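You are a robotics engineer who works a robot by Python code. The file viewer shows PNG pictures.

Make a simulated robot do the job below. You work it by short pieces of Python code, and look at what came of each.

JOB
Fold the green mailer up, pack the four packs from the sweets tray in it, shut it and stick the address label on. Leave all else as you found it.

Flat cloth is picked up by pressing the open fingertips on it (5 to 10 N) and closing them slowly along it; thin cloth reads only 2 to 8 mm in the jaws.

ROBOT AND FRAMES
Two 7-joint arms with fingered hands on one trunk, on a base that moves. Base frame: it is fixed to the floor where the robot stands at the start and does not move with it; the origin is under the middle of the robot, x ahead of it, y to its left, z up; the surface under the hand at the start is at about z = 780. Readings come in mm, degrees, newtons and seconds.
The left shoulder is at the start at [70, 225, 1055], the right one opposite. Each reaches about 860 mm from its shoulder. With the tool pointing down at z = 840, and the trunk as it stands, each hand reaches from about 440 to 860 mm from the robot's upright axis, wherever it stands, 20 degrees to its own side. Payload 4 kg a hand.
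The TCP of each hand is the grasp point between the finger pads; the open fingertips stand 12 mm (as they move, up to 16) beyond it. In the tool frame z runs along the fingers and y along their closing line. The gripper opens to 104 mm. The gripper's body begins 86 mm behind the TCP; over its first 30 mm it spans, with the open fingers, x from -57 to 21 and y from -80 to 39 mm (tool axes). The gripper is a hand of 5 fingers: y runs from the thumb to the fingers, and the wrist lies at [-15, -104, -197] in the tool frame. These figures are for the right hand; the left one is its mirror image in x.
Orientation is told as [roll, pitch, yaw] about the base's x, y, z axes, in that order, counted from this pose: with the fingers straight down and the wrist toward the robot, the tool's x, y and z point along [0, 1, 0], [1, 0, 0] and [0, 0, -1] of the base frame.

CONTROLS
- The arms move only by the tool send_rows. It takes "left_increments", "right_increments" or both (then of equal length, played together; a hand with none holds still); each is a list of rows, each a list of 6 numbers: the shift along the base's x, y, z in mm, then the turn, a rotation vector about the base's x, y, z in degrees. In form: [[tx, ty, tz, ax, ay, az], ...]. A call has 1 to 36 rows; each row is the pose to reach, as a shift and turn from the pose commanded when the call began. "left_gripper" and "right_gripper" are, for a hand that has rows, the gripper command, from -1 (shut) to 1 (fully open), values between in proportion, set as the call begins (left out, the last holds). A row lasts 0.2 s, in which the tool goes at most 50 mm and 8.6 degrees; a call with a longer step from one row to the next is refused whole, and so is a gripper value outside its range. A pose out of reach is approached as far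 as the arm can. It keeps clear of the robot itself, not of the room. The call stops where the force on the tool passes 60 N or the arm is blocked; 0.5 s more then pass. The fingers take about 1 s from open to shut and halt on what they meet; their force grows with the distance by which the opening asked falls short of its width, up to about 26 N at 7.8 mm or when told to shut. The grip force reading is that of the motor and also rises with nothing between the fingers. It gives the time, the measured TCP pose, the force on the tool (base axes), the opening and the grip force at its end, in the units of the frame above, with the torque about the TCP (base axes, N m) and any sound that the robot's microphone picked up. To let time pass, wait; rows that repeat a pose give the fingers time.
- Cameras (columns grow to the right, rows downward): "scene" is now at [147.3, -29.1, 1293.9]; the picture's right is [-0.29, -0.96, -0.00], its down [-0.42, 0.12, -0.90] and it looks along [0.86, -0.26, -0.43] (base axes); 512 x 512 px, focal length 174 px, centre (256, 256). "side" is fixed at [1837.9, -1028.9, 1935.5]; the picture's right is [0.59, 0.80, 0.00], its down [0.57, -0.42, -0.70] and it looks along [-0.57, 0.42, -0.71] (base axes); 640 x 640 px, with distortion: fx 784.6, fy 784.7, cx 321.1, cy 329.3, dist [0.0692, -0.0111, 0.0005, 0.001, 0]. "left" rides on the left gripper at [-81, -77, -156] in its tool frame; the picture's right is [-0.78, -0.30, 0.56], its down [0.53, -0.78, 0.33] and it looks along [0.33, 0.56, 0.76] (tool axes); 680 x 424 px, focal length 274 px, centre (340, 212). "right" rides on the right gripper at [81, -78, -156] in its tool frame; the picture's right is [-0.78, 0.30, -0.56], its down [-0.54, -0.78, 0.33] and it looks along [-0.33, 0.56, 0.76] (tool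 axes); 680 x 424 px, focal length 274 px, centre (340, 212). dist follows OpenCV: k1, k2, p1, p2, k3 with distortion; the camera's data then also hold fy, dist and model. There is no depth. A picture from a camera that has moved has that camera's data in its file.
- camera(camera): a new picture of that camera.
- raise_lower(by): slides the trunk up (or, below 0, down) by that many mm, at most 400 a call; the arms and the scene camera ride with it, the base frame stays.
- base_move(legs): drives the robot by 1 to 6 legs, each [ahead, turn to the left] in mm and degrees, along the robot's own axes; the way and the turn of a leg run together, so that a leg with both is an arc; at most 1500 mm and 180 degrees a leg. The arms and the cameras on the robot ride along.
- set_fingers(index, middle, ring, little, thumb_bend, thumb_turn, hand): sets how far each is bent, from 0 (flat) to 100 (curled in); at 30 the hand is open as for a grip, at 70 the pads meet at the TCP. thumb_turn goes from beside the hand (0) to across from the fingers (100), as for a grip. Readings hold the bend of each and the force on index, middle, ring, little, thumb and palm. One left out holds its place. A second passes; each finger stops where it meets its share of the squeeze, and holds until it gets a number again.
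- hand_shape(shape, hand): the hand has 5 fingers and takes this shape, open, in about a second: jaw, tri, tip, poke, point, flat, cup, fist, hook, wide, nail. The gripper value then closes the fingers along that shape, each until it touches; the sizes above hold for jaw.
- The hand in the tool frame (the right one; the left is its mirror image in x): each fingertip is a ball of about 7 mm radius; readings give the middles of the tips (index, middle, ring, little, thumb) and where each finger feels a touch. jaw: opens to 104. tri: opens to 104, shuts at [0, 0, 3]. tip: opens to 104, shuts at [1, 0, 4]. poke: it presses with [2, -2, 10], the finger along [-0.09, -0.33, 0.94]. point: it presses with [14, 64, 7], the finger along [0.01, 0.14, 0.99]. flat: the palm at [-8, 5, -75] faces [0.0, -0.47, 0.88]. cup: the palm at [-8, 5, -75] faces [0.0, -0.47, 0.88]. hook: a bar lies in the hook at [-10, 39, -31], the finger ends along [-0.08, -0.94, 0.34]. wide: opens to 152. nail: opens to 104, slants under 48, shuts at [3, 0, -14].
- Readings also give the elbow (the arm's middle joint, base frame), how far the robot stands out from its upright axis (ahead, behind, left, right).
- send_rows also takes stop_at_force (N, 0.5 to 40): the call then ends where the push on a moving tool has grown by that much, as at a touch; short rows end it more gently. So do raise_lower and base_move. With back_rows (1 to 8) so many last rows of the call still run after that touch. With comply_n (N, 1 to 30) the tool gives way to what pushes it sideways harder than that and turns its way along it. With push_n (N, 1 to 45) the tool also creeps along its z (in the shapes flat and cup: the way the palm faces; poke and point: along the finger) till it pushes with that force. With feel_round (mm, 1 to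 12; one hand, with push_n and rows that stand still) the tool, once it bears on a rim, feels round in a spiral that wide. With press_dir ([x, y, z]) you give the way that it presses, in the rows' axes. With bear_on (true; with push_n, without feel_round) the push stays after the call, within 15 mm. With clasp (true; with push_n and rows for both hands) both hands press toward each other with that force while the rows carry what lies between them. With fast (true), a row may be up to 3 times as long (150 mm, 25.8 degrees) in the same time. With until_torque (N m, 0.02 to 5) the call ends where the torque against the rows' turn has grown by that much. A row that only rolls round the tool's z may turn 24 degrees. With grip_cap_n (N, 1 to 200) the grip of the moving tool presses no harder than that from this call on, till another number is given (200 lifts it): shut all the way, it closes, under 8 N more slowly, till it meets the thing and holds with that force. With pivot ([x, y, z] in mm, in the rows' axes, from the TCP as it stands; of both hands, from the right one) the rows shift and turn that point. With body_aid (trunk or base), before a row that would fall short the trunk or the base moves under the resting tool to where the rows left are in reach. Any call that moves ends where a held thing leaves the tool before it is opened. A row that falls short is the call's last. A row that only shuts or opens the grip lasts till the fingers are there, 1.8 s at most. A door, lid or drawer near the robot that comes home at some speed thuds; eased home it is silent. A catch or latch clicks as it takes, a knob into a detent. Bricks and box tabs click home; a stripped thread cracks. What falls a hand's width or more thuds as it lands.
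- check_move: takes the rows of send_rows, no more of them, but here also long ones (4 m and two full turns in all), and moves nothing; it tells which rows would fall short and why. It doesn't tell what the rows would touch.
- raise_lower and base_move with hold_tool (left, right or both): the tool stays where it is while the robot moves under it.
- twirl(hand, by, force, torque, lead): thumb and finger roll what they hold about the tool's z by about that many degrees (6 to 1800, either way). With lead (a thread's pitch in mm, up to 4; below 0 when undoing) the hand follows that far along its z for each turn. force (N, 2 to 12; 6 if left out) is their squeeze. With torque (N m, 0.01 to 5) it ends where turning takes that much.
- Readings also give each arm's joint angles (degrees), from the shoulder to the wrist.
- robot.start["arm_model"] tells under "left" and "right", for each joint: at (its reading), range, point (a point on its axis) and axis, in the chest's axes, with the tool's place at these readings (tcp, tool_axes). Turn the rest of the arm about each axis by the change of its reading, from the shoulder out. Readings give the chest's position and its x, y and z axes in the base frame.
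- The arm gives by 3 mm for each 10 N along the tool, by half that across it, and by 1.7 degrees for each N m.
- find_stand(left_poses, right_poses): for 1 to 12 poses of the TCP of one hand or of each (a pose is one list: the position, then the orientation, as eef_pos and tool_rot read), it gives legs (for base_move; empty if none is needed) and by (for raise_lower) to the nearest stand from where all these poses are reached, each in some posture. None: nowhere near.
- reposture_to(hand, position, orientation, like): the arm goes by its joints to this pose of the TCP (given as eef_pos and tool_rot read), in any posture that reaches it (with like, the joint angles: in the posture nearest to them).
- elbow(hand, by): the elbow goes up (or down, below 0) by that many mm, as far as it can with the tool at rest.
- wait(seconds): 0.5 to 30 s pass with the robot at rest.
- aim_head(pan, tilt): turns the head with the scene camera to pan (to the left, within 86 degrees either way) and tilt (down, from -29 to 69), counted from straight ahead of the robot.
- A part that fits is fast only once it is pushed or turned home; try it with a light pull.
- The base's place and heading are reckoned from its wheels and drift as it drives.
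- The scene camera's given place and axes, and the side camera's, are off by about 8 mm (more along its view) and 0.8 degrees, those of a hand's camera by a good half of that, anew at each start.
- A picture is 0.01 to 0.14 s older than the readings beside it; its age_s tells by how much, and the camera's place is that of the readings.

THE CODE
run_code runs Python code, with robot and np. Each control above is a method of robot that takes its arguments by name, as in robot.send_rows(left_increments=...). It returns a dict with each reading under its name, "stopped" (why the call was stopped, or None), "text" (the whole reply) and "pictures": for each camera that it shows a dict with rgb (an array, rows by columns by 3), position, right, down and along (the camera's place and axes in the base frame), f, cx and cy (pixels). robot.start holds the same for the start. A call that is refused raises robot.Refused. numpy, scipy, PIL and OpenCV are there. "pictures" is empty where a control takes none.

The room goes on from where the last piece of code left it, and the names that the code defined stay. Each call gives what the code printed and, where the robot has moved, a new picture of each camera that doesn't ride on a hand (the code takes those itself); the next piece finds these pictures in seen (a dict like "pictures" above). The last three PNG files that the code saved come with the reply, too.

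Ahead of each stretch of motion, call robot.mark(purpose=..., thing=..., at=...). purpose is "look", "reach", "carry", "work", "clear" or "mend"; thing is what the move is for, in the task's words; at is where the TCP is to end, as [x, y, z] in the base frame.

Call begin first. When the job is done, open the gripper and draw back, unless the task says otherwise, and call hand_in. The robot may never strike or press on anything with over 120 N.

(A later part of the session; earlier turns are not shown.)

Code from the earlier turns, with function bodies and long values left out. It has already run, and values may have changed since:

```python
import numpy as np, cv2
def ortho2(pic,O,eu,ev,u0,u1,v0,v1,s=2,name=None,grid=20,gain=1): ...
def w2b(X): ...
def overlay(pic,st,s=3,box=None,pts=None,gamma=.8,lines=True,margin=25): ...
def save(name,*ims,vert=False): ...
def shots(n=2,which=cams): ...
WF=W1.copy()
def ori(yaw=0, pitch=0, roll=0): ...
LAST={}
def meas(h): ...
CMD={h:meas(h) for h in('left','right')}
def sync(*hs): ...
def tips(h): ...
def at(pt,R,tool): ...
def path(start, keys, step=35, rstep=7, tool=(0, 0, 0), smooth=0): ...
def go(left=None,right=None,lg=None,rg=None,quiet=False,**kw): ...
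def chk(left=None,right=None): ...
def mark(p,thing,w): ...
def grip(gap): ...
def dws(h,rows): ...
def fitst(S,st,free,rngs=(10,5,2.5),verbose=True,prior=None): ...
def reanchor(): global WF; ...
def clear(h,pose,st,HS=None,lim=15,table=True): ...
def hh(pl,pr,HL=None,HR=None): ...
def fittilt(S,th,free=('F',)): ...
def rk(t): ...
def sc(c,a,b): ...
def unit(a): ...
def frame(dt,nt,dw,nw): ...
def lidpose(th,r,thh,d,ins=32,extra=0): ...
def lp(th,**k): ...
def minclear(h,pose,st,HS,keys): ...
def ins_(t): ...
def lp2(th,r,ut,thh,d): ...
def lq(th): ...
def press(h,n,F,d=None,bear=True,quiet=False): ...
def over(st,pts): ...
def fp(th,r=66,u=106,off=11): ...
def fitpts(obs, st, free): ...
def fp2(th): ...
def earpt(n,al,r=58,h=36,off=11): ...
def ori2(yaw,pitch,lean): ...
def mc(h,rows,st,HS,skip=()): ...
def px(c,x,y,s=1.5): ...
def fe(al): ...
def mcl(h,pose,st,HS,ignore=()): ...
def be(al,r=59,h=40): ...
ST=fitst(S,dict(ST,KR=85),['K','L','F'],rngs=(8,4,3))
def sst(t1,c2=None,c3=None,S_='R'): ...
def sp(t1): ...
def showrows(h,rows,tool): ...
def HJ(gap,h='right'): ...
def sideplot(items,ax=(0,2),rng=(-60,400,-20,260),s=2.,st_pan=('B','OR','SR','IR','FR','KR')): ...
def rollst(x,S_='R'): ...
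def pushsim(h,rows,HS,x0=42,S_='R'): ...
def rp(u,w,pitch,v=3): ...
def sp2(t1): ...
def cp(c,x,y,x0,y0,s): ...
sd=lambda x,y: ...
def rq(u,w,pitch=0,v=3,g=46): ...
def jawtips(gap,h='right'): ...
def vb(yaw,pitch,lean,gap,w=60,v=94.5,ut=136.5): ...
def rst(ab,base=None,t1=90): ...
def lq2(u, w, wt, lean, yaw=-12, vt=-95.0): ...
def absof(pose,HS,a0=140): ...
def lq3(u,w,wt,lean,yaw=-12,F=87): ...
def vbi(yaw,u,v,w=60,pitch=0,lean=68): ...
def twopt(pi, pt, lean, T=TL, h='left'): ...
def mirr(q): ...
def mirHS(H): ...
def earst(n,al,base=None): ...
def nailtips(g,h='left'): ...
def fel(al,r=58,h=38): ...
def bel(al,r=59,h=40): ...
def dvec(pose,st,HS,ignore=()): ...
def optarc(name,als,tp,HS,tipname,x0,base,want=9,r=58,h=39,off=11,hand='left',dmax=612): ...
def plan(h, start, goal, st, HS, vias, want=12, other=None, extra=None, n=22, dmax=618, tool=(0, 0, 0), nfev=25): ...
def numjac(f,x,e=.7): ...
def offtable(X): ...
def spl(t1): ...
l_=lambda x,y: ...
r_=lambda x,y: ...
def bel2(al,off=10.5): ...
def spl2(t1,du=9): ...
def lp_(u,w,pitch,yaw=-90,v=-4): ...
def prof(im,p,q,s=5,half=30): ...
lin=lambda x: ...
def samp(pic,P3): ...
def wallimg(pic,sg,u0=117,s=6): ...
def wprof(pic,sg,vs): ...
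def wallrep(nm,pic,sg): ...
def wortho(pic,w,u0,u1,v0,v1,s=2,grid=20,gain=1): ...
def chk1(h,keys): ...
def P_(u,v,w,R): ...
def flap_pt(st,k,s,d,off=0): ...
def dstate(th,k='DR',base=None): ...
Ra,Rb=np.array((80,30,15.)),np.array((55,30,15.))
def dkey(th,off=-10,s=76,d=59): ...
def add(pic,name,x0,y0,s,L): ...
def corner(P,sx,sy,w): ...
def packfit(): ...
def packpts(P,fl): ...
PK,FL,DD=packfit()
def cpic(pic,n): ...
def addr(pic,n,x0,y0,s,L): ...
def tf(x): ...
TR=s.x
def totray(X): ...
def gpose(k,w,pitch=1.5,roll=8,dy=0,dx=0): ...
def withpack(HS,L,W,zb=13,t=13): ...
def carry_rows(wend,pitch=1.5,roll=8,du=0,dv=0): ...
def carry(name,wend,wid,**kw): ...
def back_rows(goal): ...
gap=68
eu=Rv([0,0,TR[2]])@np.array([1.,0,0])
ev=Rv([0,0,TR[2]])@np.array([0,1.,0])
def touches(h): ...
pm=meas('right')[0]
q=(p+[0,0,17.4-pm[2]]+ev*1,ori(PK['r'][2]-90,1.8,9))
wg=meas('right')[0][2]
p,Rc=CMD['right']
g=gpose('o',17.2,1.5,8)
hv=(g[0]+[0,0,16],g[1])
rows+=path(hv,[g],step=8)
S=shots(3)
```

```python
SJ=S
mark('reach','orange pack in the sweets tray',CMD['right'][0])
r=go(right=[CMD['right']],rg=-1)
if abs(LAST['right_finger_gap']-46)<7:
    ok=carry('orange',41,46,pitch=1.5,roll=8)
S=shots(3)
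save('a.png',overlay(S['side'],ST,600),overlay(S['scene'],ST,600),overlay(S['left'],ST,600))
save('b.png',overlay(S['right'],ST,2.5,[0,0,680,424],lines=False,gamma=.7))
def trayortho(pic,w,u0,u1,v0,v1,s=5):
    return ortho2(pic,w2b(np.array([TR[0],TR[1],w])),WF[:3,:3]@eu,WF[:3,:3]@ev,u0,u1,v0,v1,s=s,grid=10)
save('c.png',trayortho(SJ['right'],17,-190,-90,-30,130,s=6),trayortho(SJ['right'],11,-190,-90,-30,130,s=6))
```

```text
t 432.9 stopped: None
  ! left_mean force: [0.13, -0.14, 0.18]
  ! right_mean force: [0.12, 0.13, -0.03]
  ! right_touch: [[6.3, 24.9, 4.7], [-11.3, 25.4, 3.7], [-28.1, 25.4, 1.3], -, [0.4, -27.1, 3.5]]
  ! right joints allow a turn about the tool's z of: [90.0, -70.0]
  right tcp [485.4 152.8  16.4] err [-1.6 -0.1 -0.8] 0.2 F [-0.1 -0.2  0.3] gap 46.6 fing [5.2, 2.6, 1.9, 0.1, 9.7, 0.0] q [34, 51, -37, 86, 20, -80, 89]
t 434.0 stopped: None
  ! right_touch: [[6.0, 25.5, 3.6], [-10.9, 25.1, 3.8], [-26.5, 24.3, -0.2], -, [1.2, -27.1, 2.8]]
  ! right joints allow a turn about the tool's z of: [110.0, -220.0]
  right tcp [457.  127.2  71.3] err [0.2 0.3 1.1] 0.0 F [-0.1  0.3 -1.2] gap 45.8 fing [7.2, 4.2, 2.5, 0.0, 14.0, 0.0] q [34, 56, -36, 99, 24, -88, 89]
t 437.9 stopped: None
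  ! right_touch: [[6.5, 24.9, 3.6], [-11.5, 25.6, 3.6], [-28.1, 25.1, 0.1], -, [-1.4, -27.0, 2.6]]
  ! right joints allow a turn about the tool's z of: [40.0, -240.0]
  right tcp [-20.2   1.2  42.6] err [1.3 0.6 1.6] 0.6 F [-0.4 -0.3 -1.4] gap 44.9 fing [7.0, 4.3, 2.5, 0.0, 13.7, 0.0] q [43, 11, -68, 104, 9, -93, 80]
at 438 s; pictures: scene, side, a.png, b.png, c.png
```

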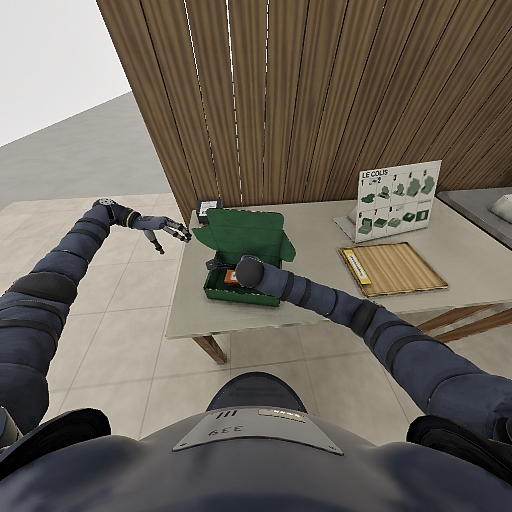

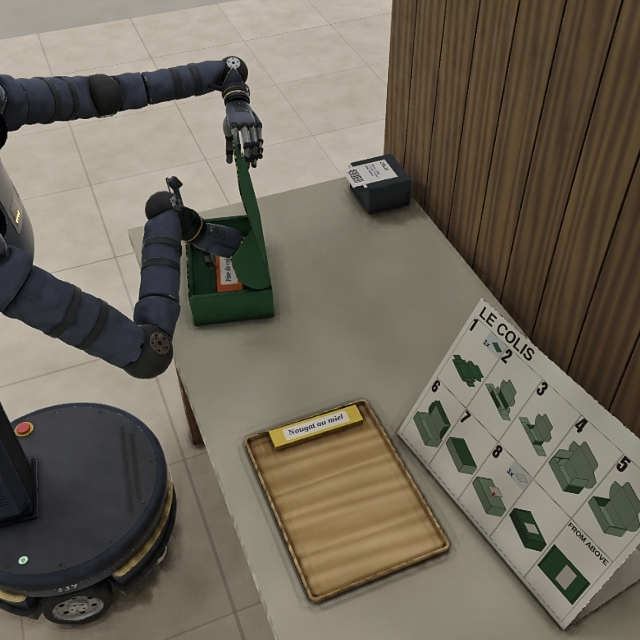

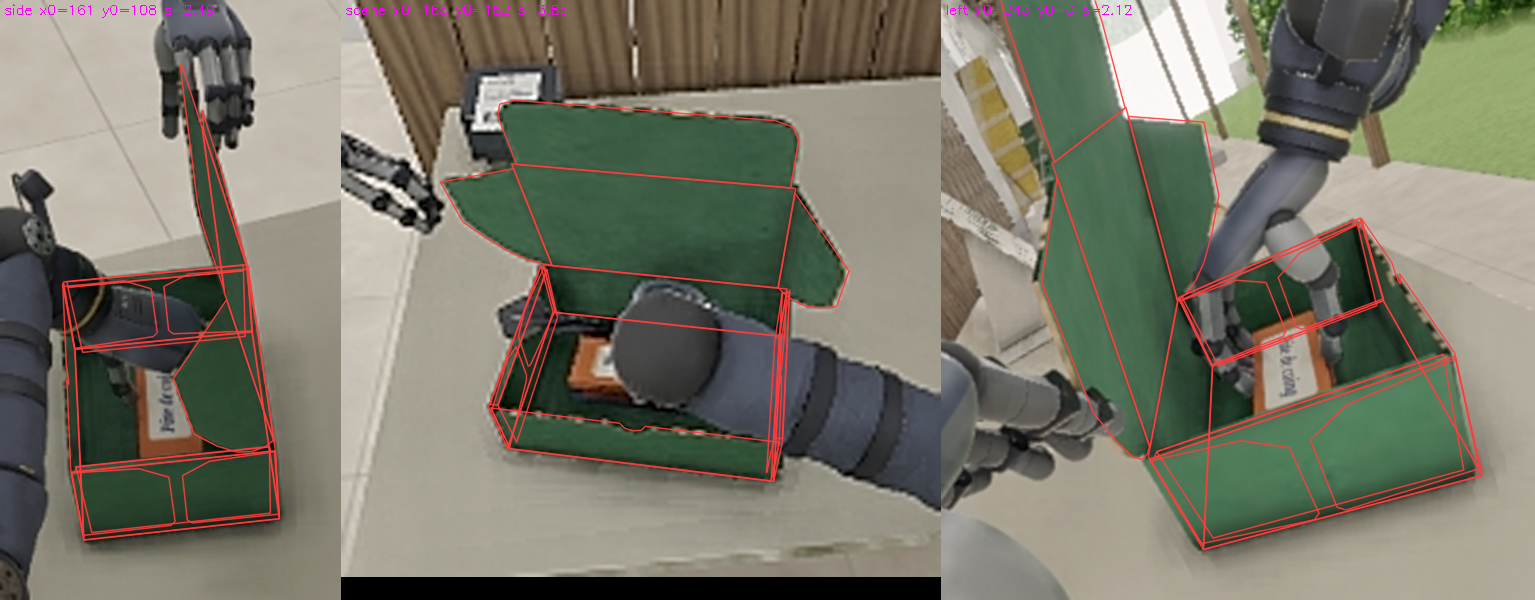

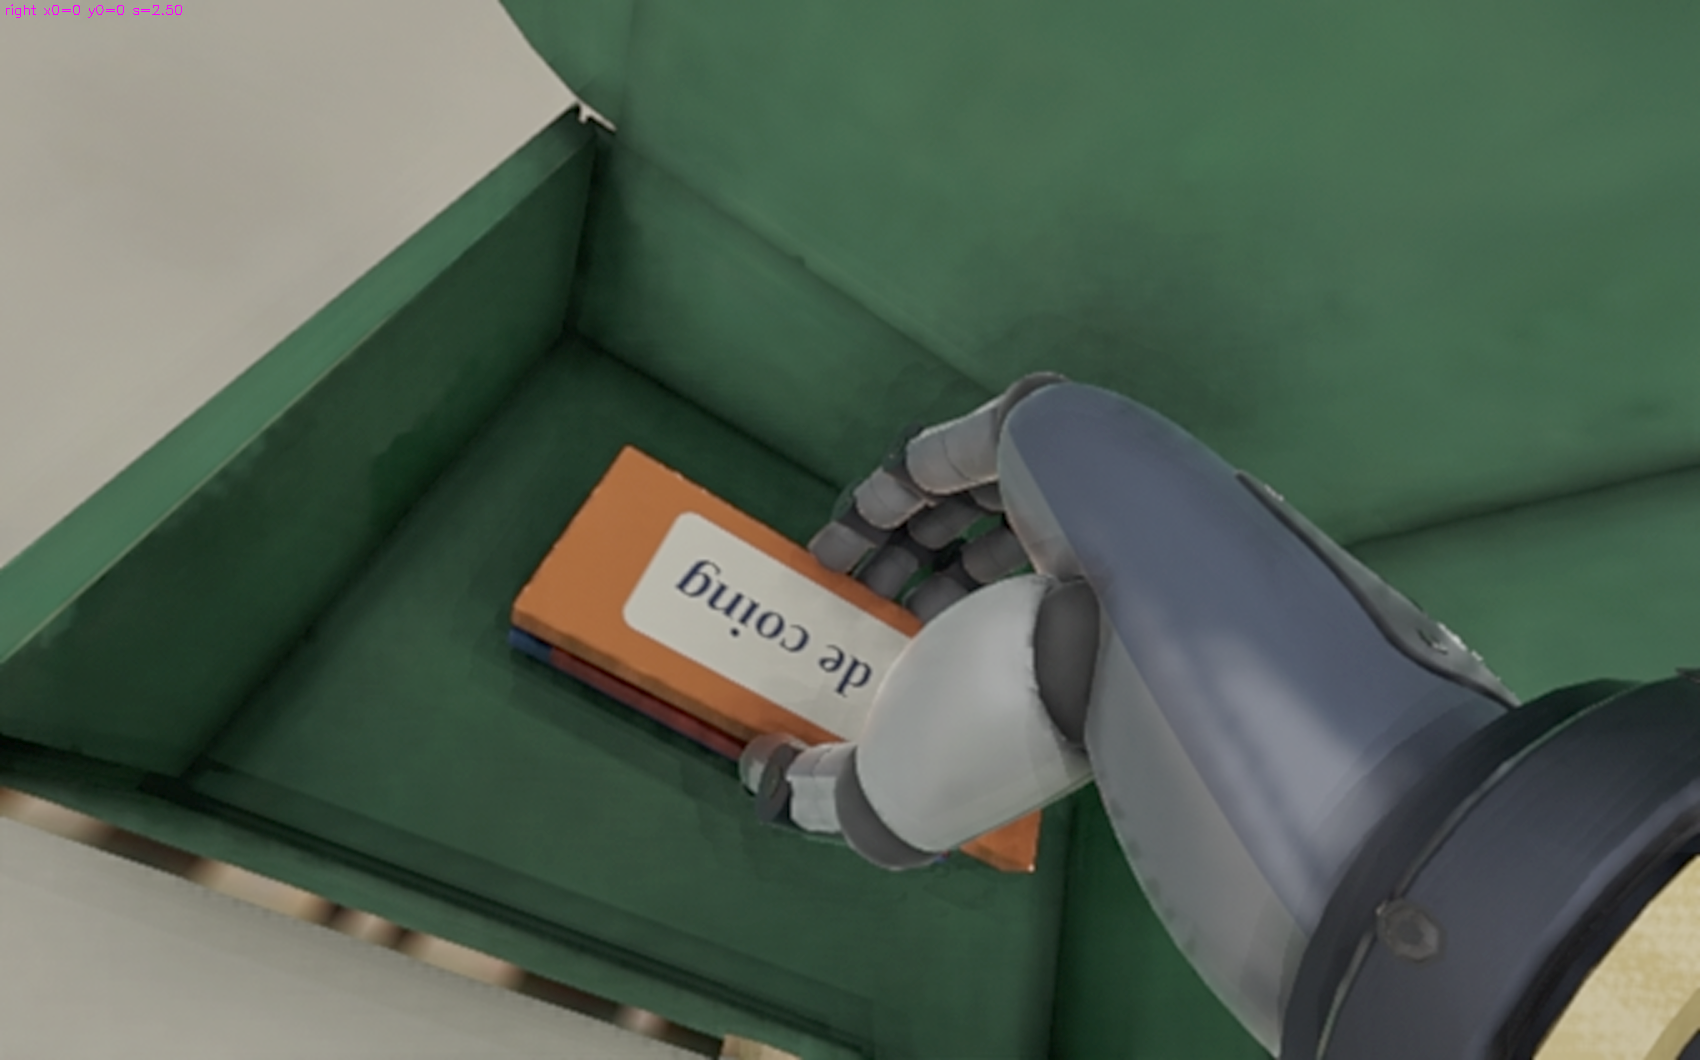

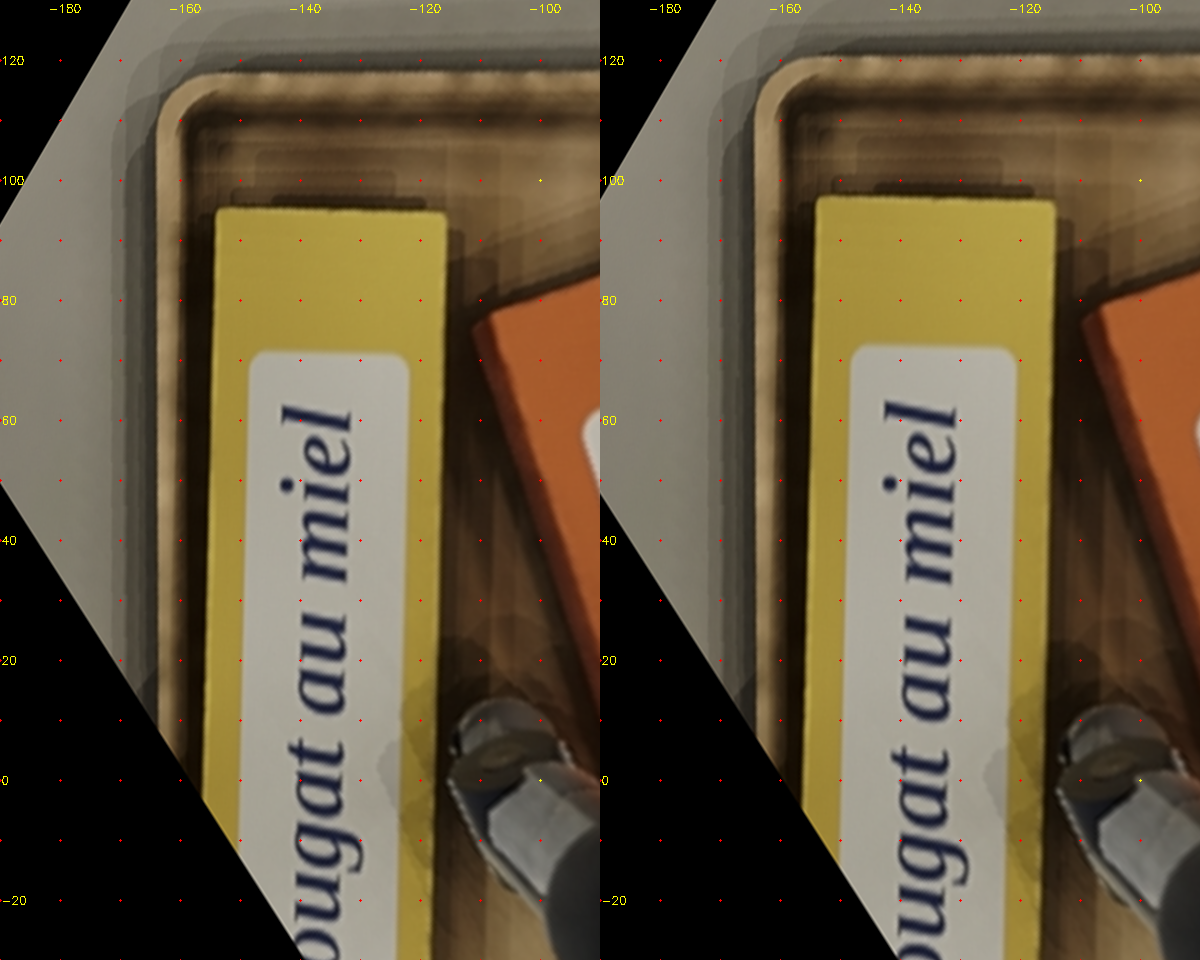

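```python
p,Rc=CMD['right']
mark('clear','orange pack',p+[0,0,60])
go(right=[(p-[0,0,2.5],Rc)],rg=-1,quiet=True);print(meas('right')[0].round(1),LAST['right_contact_force'])
go(right=[CMD['right']],rg=grip(68),quiet=True)
R=ori(TR[2]-1.2-90,1.5,8)
def tp(u,v,w):return (np.array([TR[0],TR[1],0])+eu*u+ev*v+[0,0,w],R)
u0=-167+41.7;v0=10
hv=tp(u0,v0,42)
rows=back_rows(hv)+[tp(u0,v0,33),tp(u0,v0,26),tp(u0+2,v0,25),tp(u0+8,v0,25),tp(u0+14,v0,24),tp(u0+19,v0,20),tp(u0+22,v0,17)]
mark('reach','yellow pack in the sweets tray',rows[-1][0])
r=go(right=rows,rg=grip(68))
print(np.array([totray(t) for t in tips('right')]).round(1))
S=shots(3)
save('a.png',overlay(S['side'],ST,600),overlay(S['scene'],ST,600),overlay(S['left'],ST,600))
save('b.png',overlay(S['right'],ST,2.5,[0,0,680,424],lines=False,gamma=.8))
```

```text
[-21.7   1.4  40.3] [0.1, -0.2, 1.2]
t 444.6 stopped: None
  ! right joints allow a turn about the tool's z of: [100.0, -90.0]
  right tcp [448.9 136.1  18.1] err [0.4 0.1 1.1] 0.5 F [-0.4 -0.5  1.1] gap 66.6 fing [0.0, 0.1, 0.0, 0.0, 0.4, 0.0] q [36, 42, -37, 85, 13, -99, 105]
[[ -61.7   14.8   16.3]
 [ -62.7   -1.2   13.6]
 [ -62.8  -18.4   14.2]
 [ -62.3  -33.7   25.2]
 [-145.2   11.5   14.3]]
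at 445 s; pictures: scene, side, a.png, b.png
```

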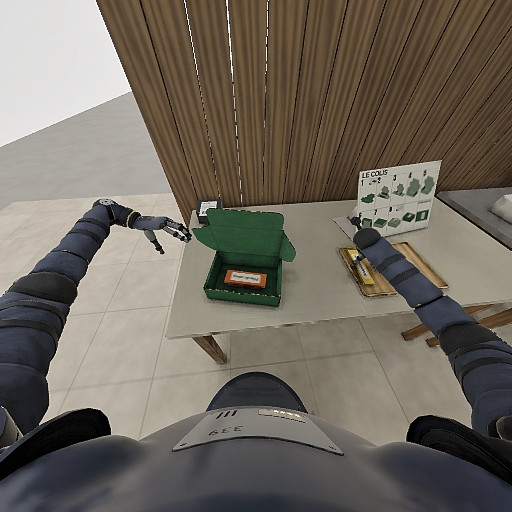

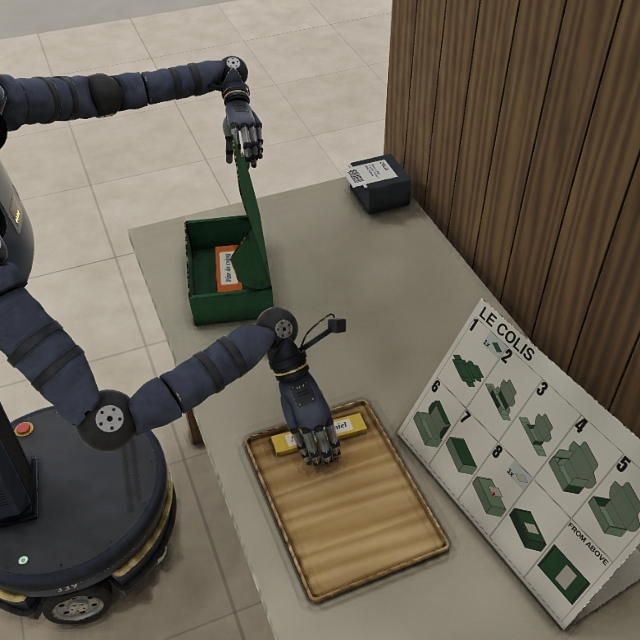

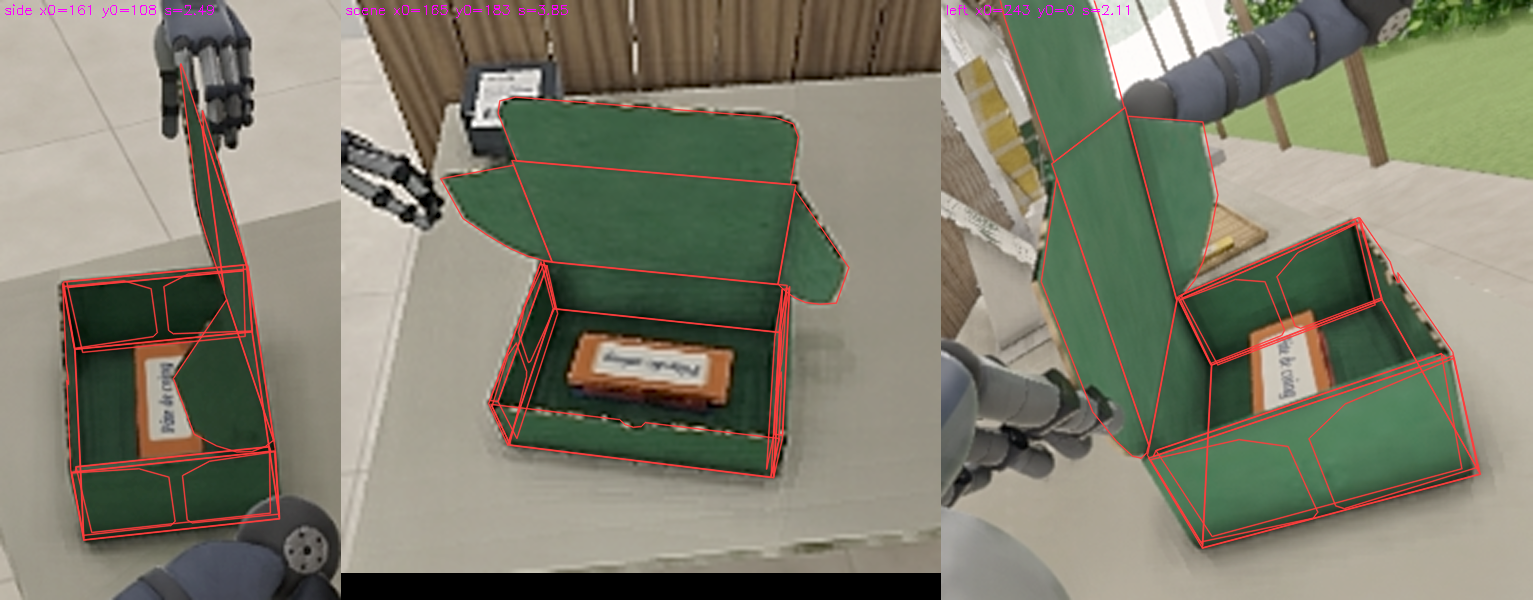

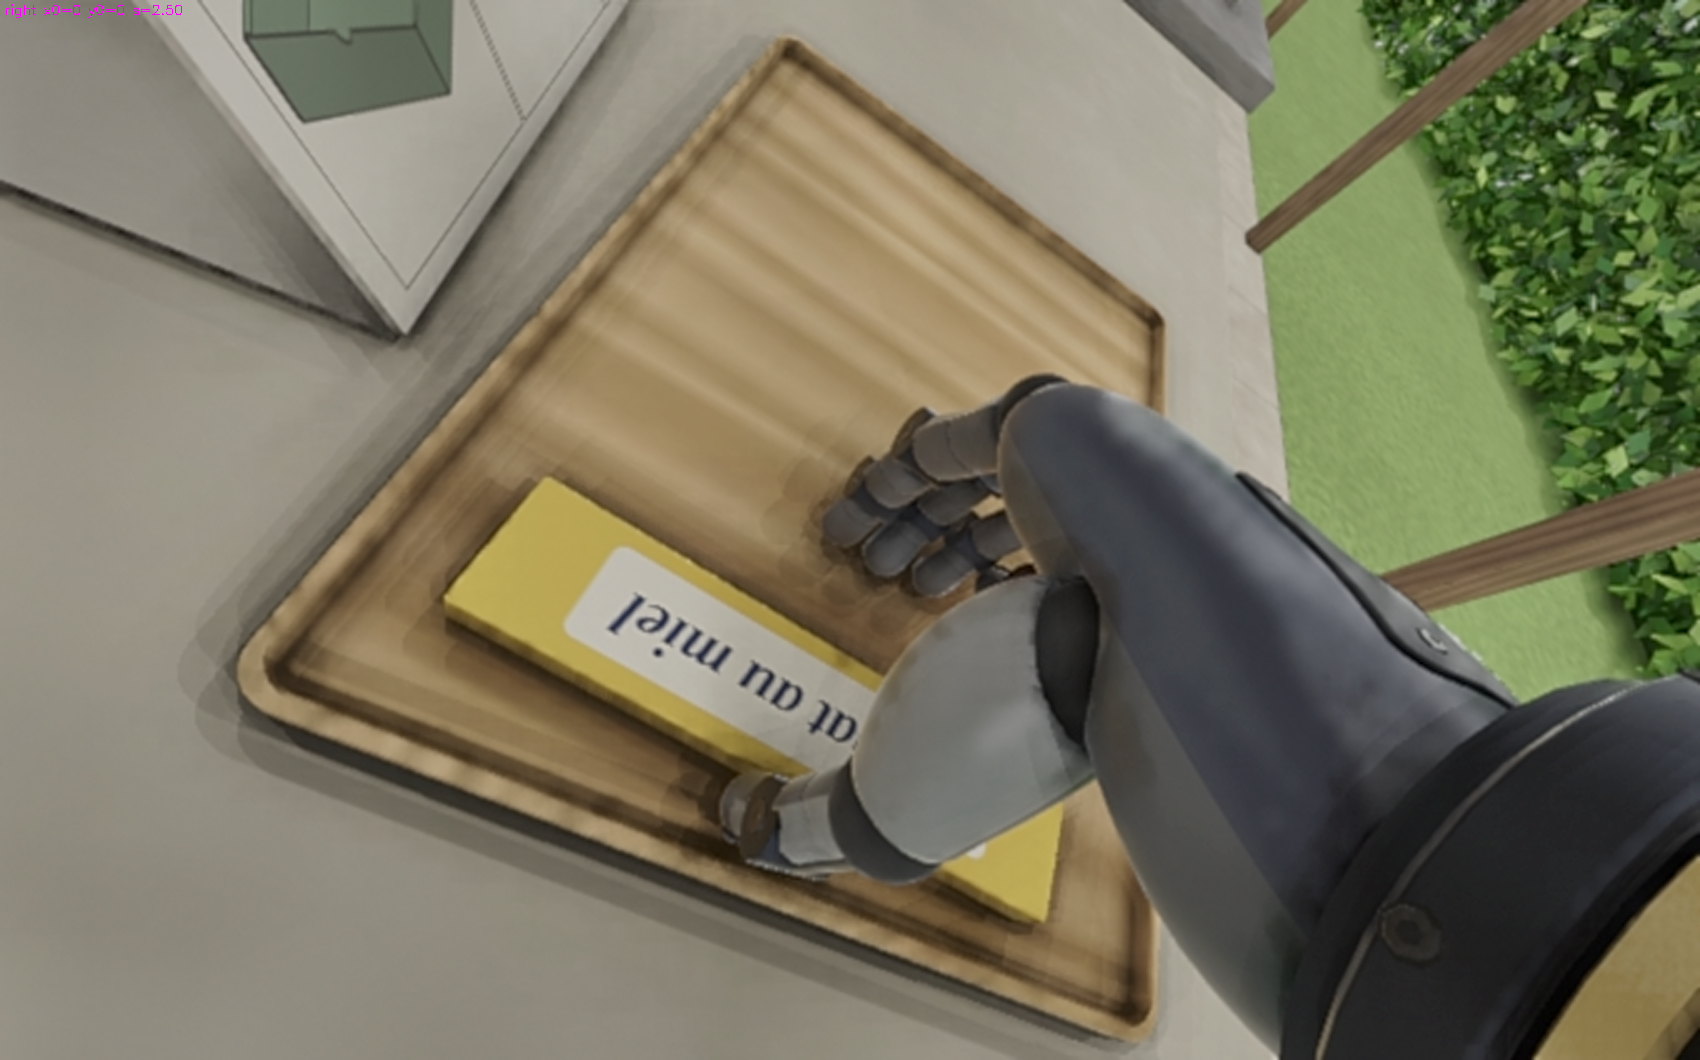

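```python
mark('reach','yellow pack in the sweets tray',CMD['right'][0])
r=go(right=[CMD['right']],rg=-1)
ft=np.array(LAST['right_fingertips']);off=(ft[:2,1].mean()+ft[4,1])/2;print(off)
if abs(LAST['right_finger_gap']-34)<7:
    ok=carry('yellow',54,34,pitch=1.5,roll=8,dv=-off,du=2)
S=shots(3)
st=fitst({c:S[c] for c in('side','scene','left')},ST,['u','v','yaw','L','K','DR','DL'])
save('a.png',overlay(S['side'],st,600),overlay(S['scene'],st,600),overlay(S['left'],st,600))
save('b.png',overlay(S['right'],st,2.5,[0,0,680,424],lines=False,gamma=.7))
```

```text
t 446.6 stopped: None
  ! left_mean force: [0.03, 0.0, 0.04]
  ! right_mean force: [0.08, 0.17, 0.16]
  ! right_touch: [[6.1, 17.2, 4.1], [-11.2, 14.7, 4.1], [-27.2, 13.8, 0.4], -, [0.0, -21.8, 2.1]]
  ! right joints allow a turn about the tool's z of: [100.0, -90.0]
  right tcp [448.5 136.3  18.1] err [-0.1  0.3  1.1] 0.4 F [ 0.2 -0.9  0.6] gap 32.6 fing [6.9, 4.2, 2.9, 0.0, 13.8, 0.0] q [36, 42, -37, 85, 13, -99, 105]
-3.075000000000001
t 447.8 stopped: None
  ! right_touch: [[6.7, 17.0, 3.6], [-9.8, 15.1, 4.4], [-26.7, 13.7, 0.0], -, [1.1, -22.3, 2.6]]
  ! right joints allow a turn about the tool's z of: [70.0, -260.0]
  right tcp [421.1 112.1  70. ] err [ 1.4  2.1 -0.6] 0.3 F [-0.3  0.1 -1. ] gap 32.4 fing [6.7, 4.4, 2.6, 0.0, 13.8, 0.0] q [35, 45, -35, 100, 16, -106, 102]
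t 451.6 stopped: None
  ! right_touch: [[5.5, 16.5, 4.1], [-11.4, 14.8, 3.9], [-27.7, 14.3, 0.6], -, [0.1, -22.7, 3.1]]
  ! right joints allow a turn about the tool's z of: [30.0, -240.0]
  right tcp [-19.3   3.2  54.7] err [ 0.3 -0.4  0.7] 0.3 F [ 0.1 -0.4 -0.5] gap 32.3 fing [6.5, 4.7, 2.7, 0.0, 13.9, 0.0] q [46, 12, -70, 105, 11, -94, 81]
{'side': 86, 'scene': 121, 'left': 83} med 0.47 {'u': (-19.4, 0.4), 'v': (2.8, 0.5), 'yaw': (-0.3, 0.2), 'L': (8.9, 0.4), 'K': (91.5, 0.4), 'DR': (45.8, 1.5), 'DL': (1.2, 0.6)}
at 452 s; pictures: scene, side, a.png, b.png
```

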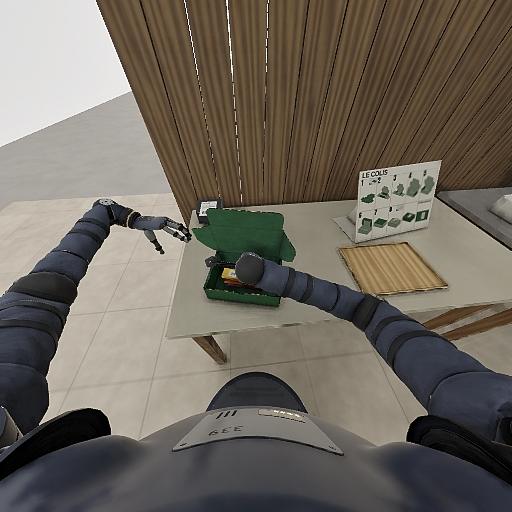

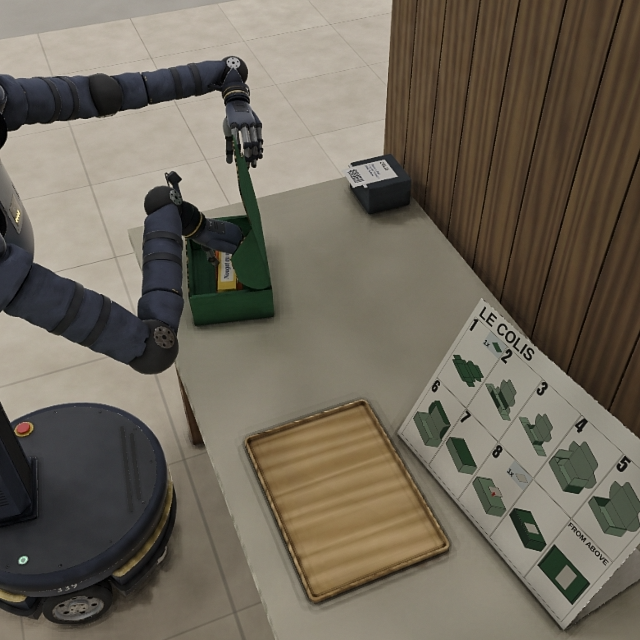

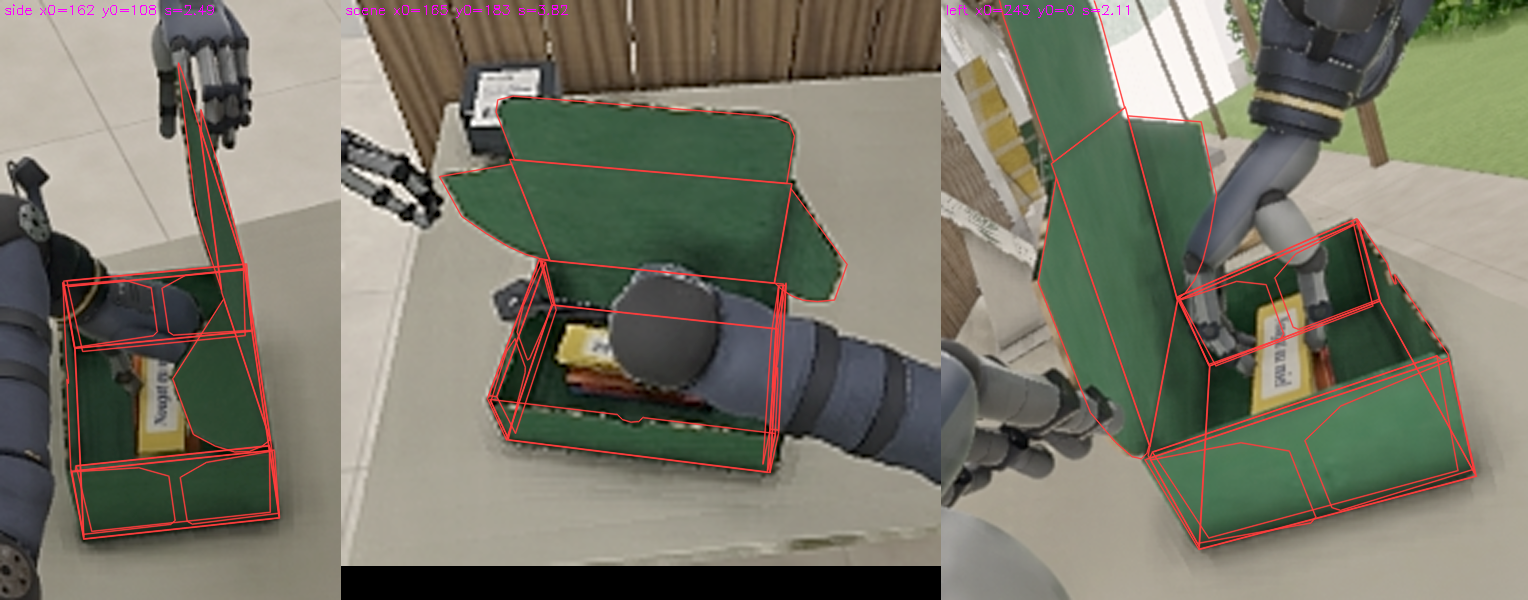

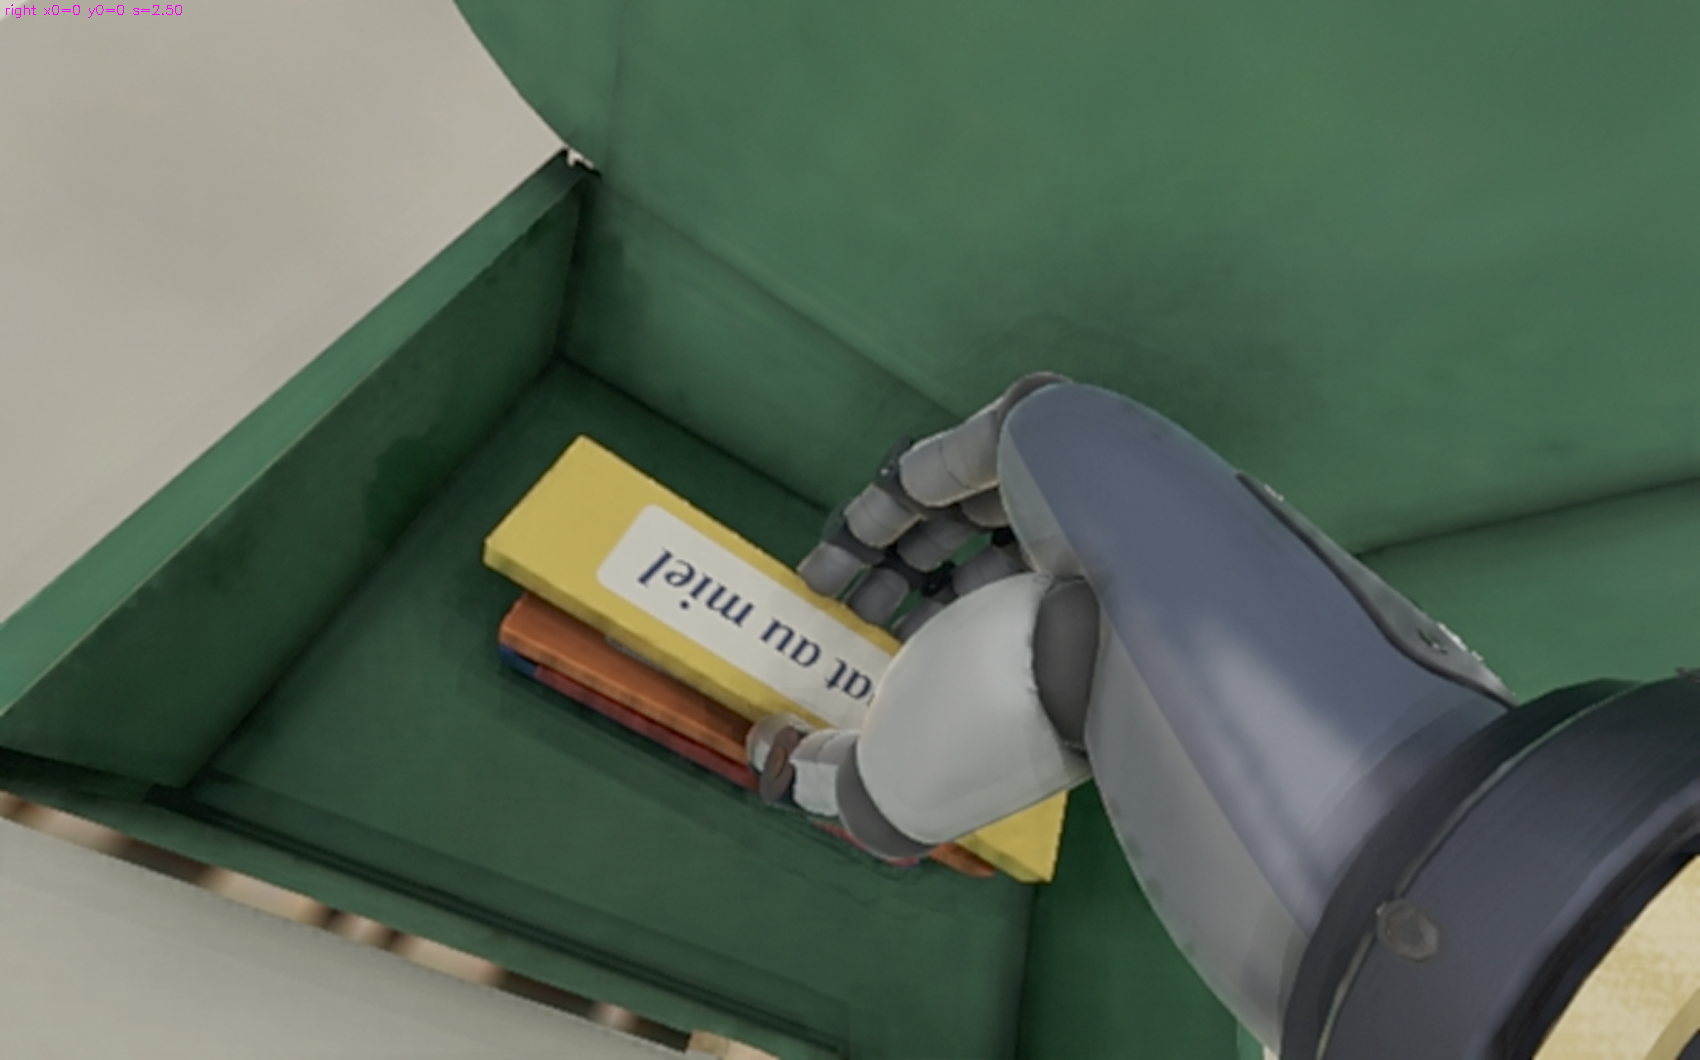

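```python
ST.update(u=-19,v=1.5,yaw=-.3,K=90,L=10.4,DR=47,DL=1);reanchor()
mark('work','hold the mailer by the packs in it',CMD['right'][0]-[0,0,3])
press('right',6,10,bear=True)
sync('left')
tipIL=np.array([-6,59,3.]);HL=HJ(104,'left')
def dstateL(th):
    c=max(0,np.cos(np.radians(th))-.1*np.sin(np.radians(th)))*min(1,max(th,0)/8)
    return dict(ST,DL=th,L=ST['L']+2.5+7*c if th>0 else ST['L'])
def dkeyL(th,off=-10,s=76,d=56):
    f=th/105;a=Ra*(1-f)+Rb*f;return at(flap_pt(dstateL(th),'DL',s,d,off),ori(-a[0],a[1],-a[2]),tipIL)
k0=dkeyL(0,-17)
appr=path(CMD['left'],[(k0[0]+[-32,2,0],k0[1]),k0],step=22,smooth=10)
sweep=path(k0,[dkeyL(th) for th in(0,10,25,40,55,70,85,101)],step=13,smooth=6)
print(CMD['left'][0].round(0),k0[0].round(0),[mcl('left',q,ST,HL) for q in appr])
for th in(10,40,70,101):
    q=dkeyL(th);print(th,(q[0]+q[1]@tipIL).round(0),clear('left',q,dstateL(th),HL,lim=8),hh(q,meas('right'),HL,HJ(33)),dws('left',[q]))
chk(left=appr+sweep)
```

```text
t 453.0 stopped: None
  ! left_mean force: [0.08, 0.3, 0.17]
  ! right_mean force: [0.0, 0.34, 7.18]
  ! right_touch: [[6.5, 17.5, 4.2], [-12.6, 15.7, 5.1], [-26.3, 13.9, 0.4], -, [0.5, -22.4, 3.8]]
  ! right joints allow a turn about the tool's z of: [90.0, -240.0]
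  right tcp [-1.4  1.9 51.4] err [0. 0. 0.] 0.0 F [ 0.8 -0.5  9.4] gap 33.1 fing [7.5, 6.0, 2.9, 0.0, 14.7, 0.1] q [46, 12, -70, 105, 11, -94, 81]
[-258.   40.  129.] [-222.   75.  131.] [(10.8, 'index_tip', 'DL'), (11.1, 'index_tip', 'DL'), (8.0, 'index_tip', 'DL')]
10 [-171.   57.  153.] {('index_tip', 'DL'): 0, ('index', 'DL'): 6} (151, 'index_tip', 'palm') [588]
40 [-163.   32.  145.] {('index_tip', 'DL'): 0} (141, 'index_tip', 'palm') [540]
70 [-143.   15.  142.] {('index_tip', 'DL'): 0} (121, 'index_tip', 'palm') [490]
101 [-113.   10.  142.] {('index_tip', 'DL'): 0, ('middle_tip', 'DL'): 6} (92, 'index_tip', 'palm') [441]
check: every row is in reach
left fingertips at the last pose, as now bent (base frame): [[576.0, -391.0, 923.0], [575.0, -375.0, 917.0], [571.0, -358.0, 916.0], [558.0, -341.0, 927.0], [474.0, -410.0, 866.0]]
at 453 s; pictures: scene, side
```

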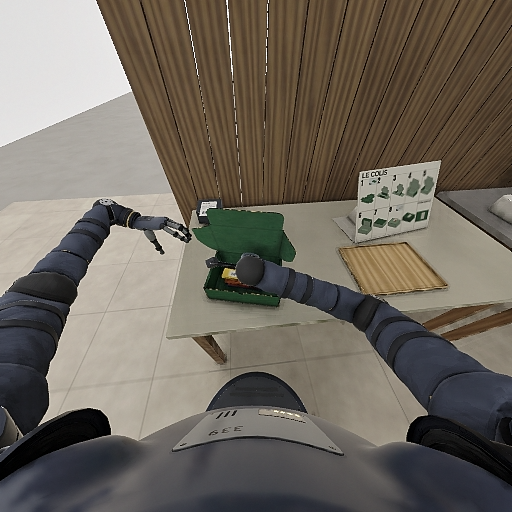

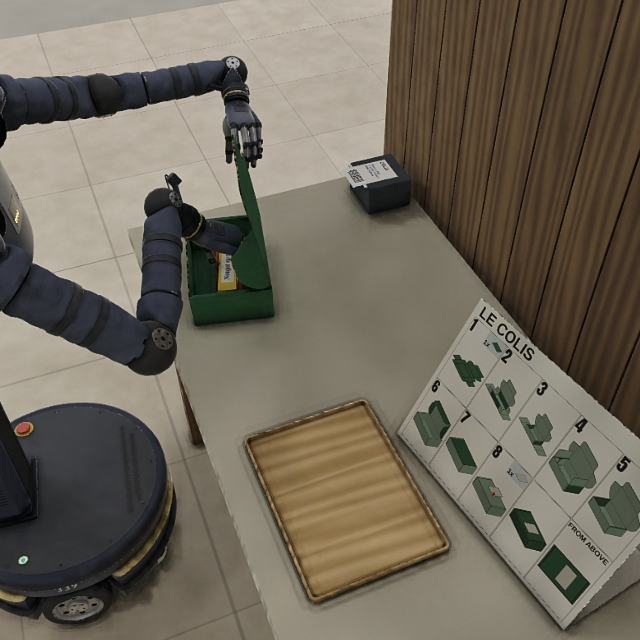

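```python
mark('work','fold the left dust flap of the mailer lid',sweep[-1][0])
r=go(left=appr+sweep,lg=1)
print(tips('left')[0].round(1))
S=shots(3)
st=fitst(S,dict(ST,DL=98,L=14),['u','v','yaw','L','K','DR','DL'])
save('a.png',overlay(S['side'],st,700),overlay(S['scene'],st,700))
save('b.png',overlay(S['left'],st,2.5,[240,0,620,380]),overlay(S['right'],st,2.5,[0,0,380,300]))
```

```text
t 456.3 stopped: None
  ! left_touch: [[-11.5, 64.4, 6.9], -, -, -, -]
  ! right_touch: [[6.3, 17.2, 3.6], [-12.0, 16.4, 5.3], [-26.7, 13.6, -0.4], -, [0.4, -22.4, 3.9]]
  ! left joints allow a turn about the tool's z of: [140.0, -30.0]
  left tcp [-157.   -22.5  116.9] err [-1.  -1.6  2. ] 0.5 F [-2.  -0.1 -0.3] gap 97.3 fing [1.6, 0.0, 0.0, 0.1, 0.1, 0.0] q [23, 60, -32, 100, 122, -49, -52]
[-115.     6.2  143.4]
{'side': 98, 'scene': 110, 'left': 50, 'right': 25} med 0.48 {'u': (0.5, 0.1), 'v': (-0.3, 0.3), 'yaw': (0.4, 0.1), 'L': (12.6, 0.5), 'K': (91.2, 0.3), 'DR': (48.4, 1.6), 'DL': (97.4, 1.5)}
at 458 s; pictures: scene, side, a.png, b.png
```

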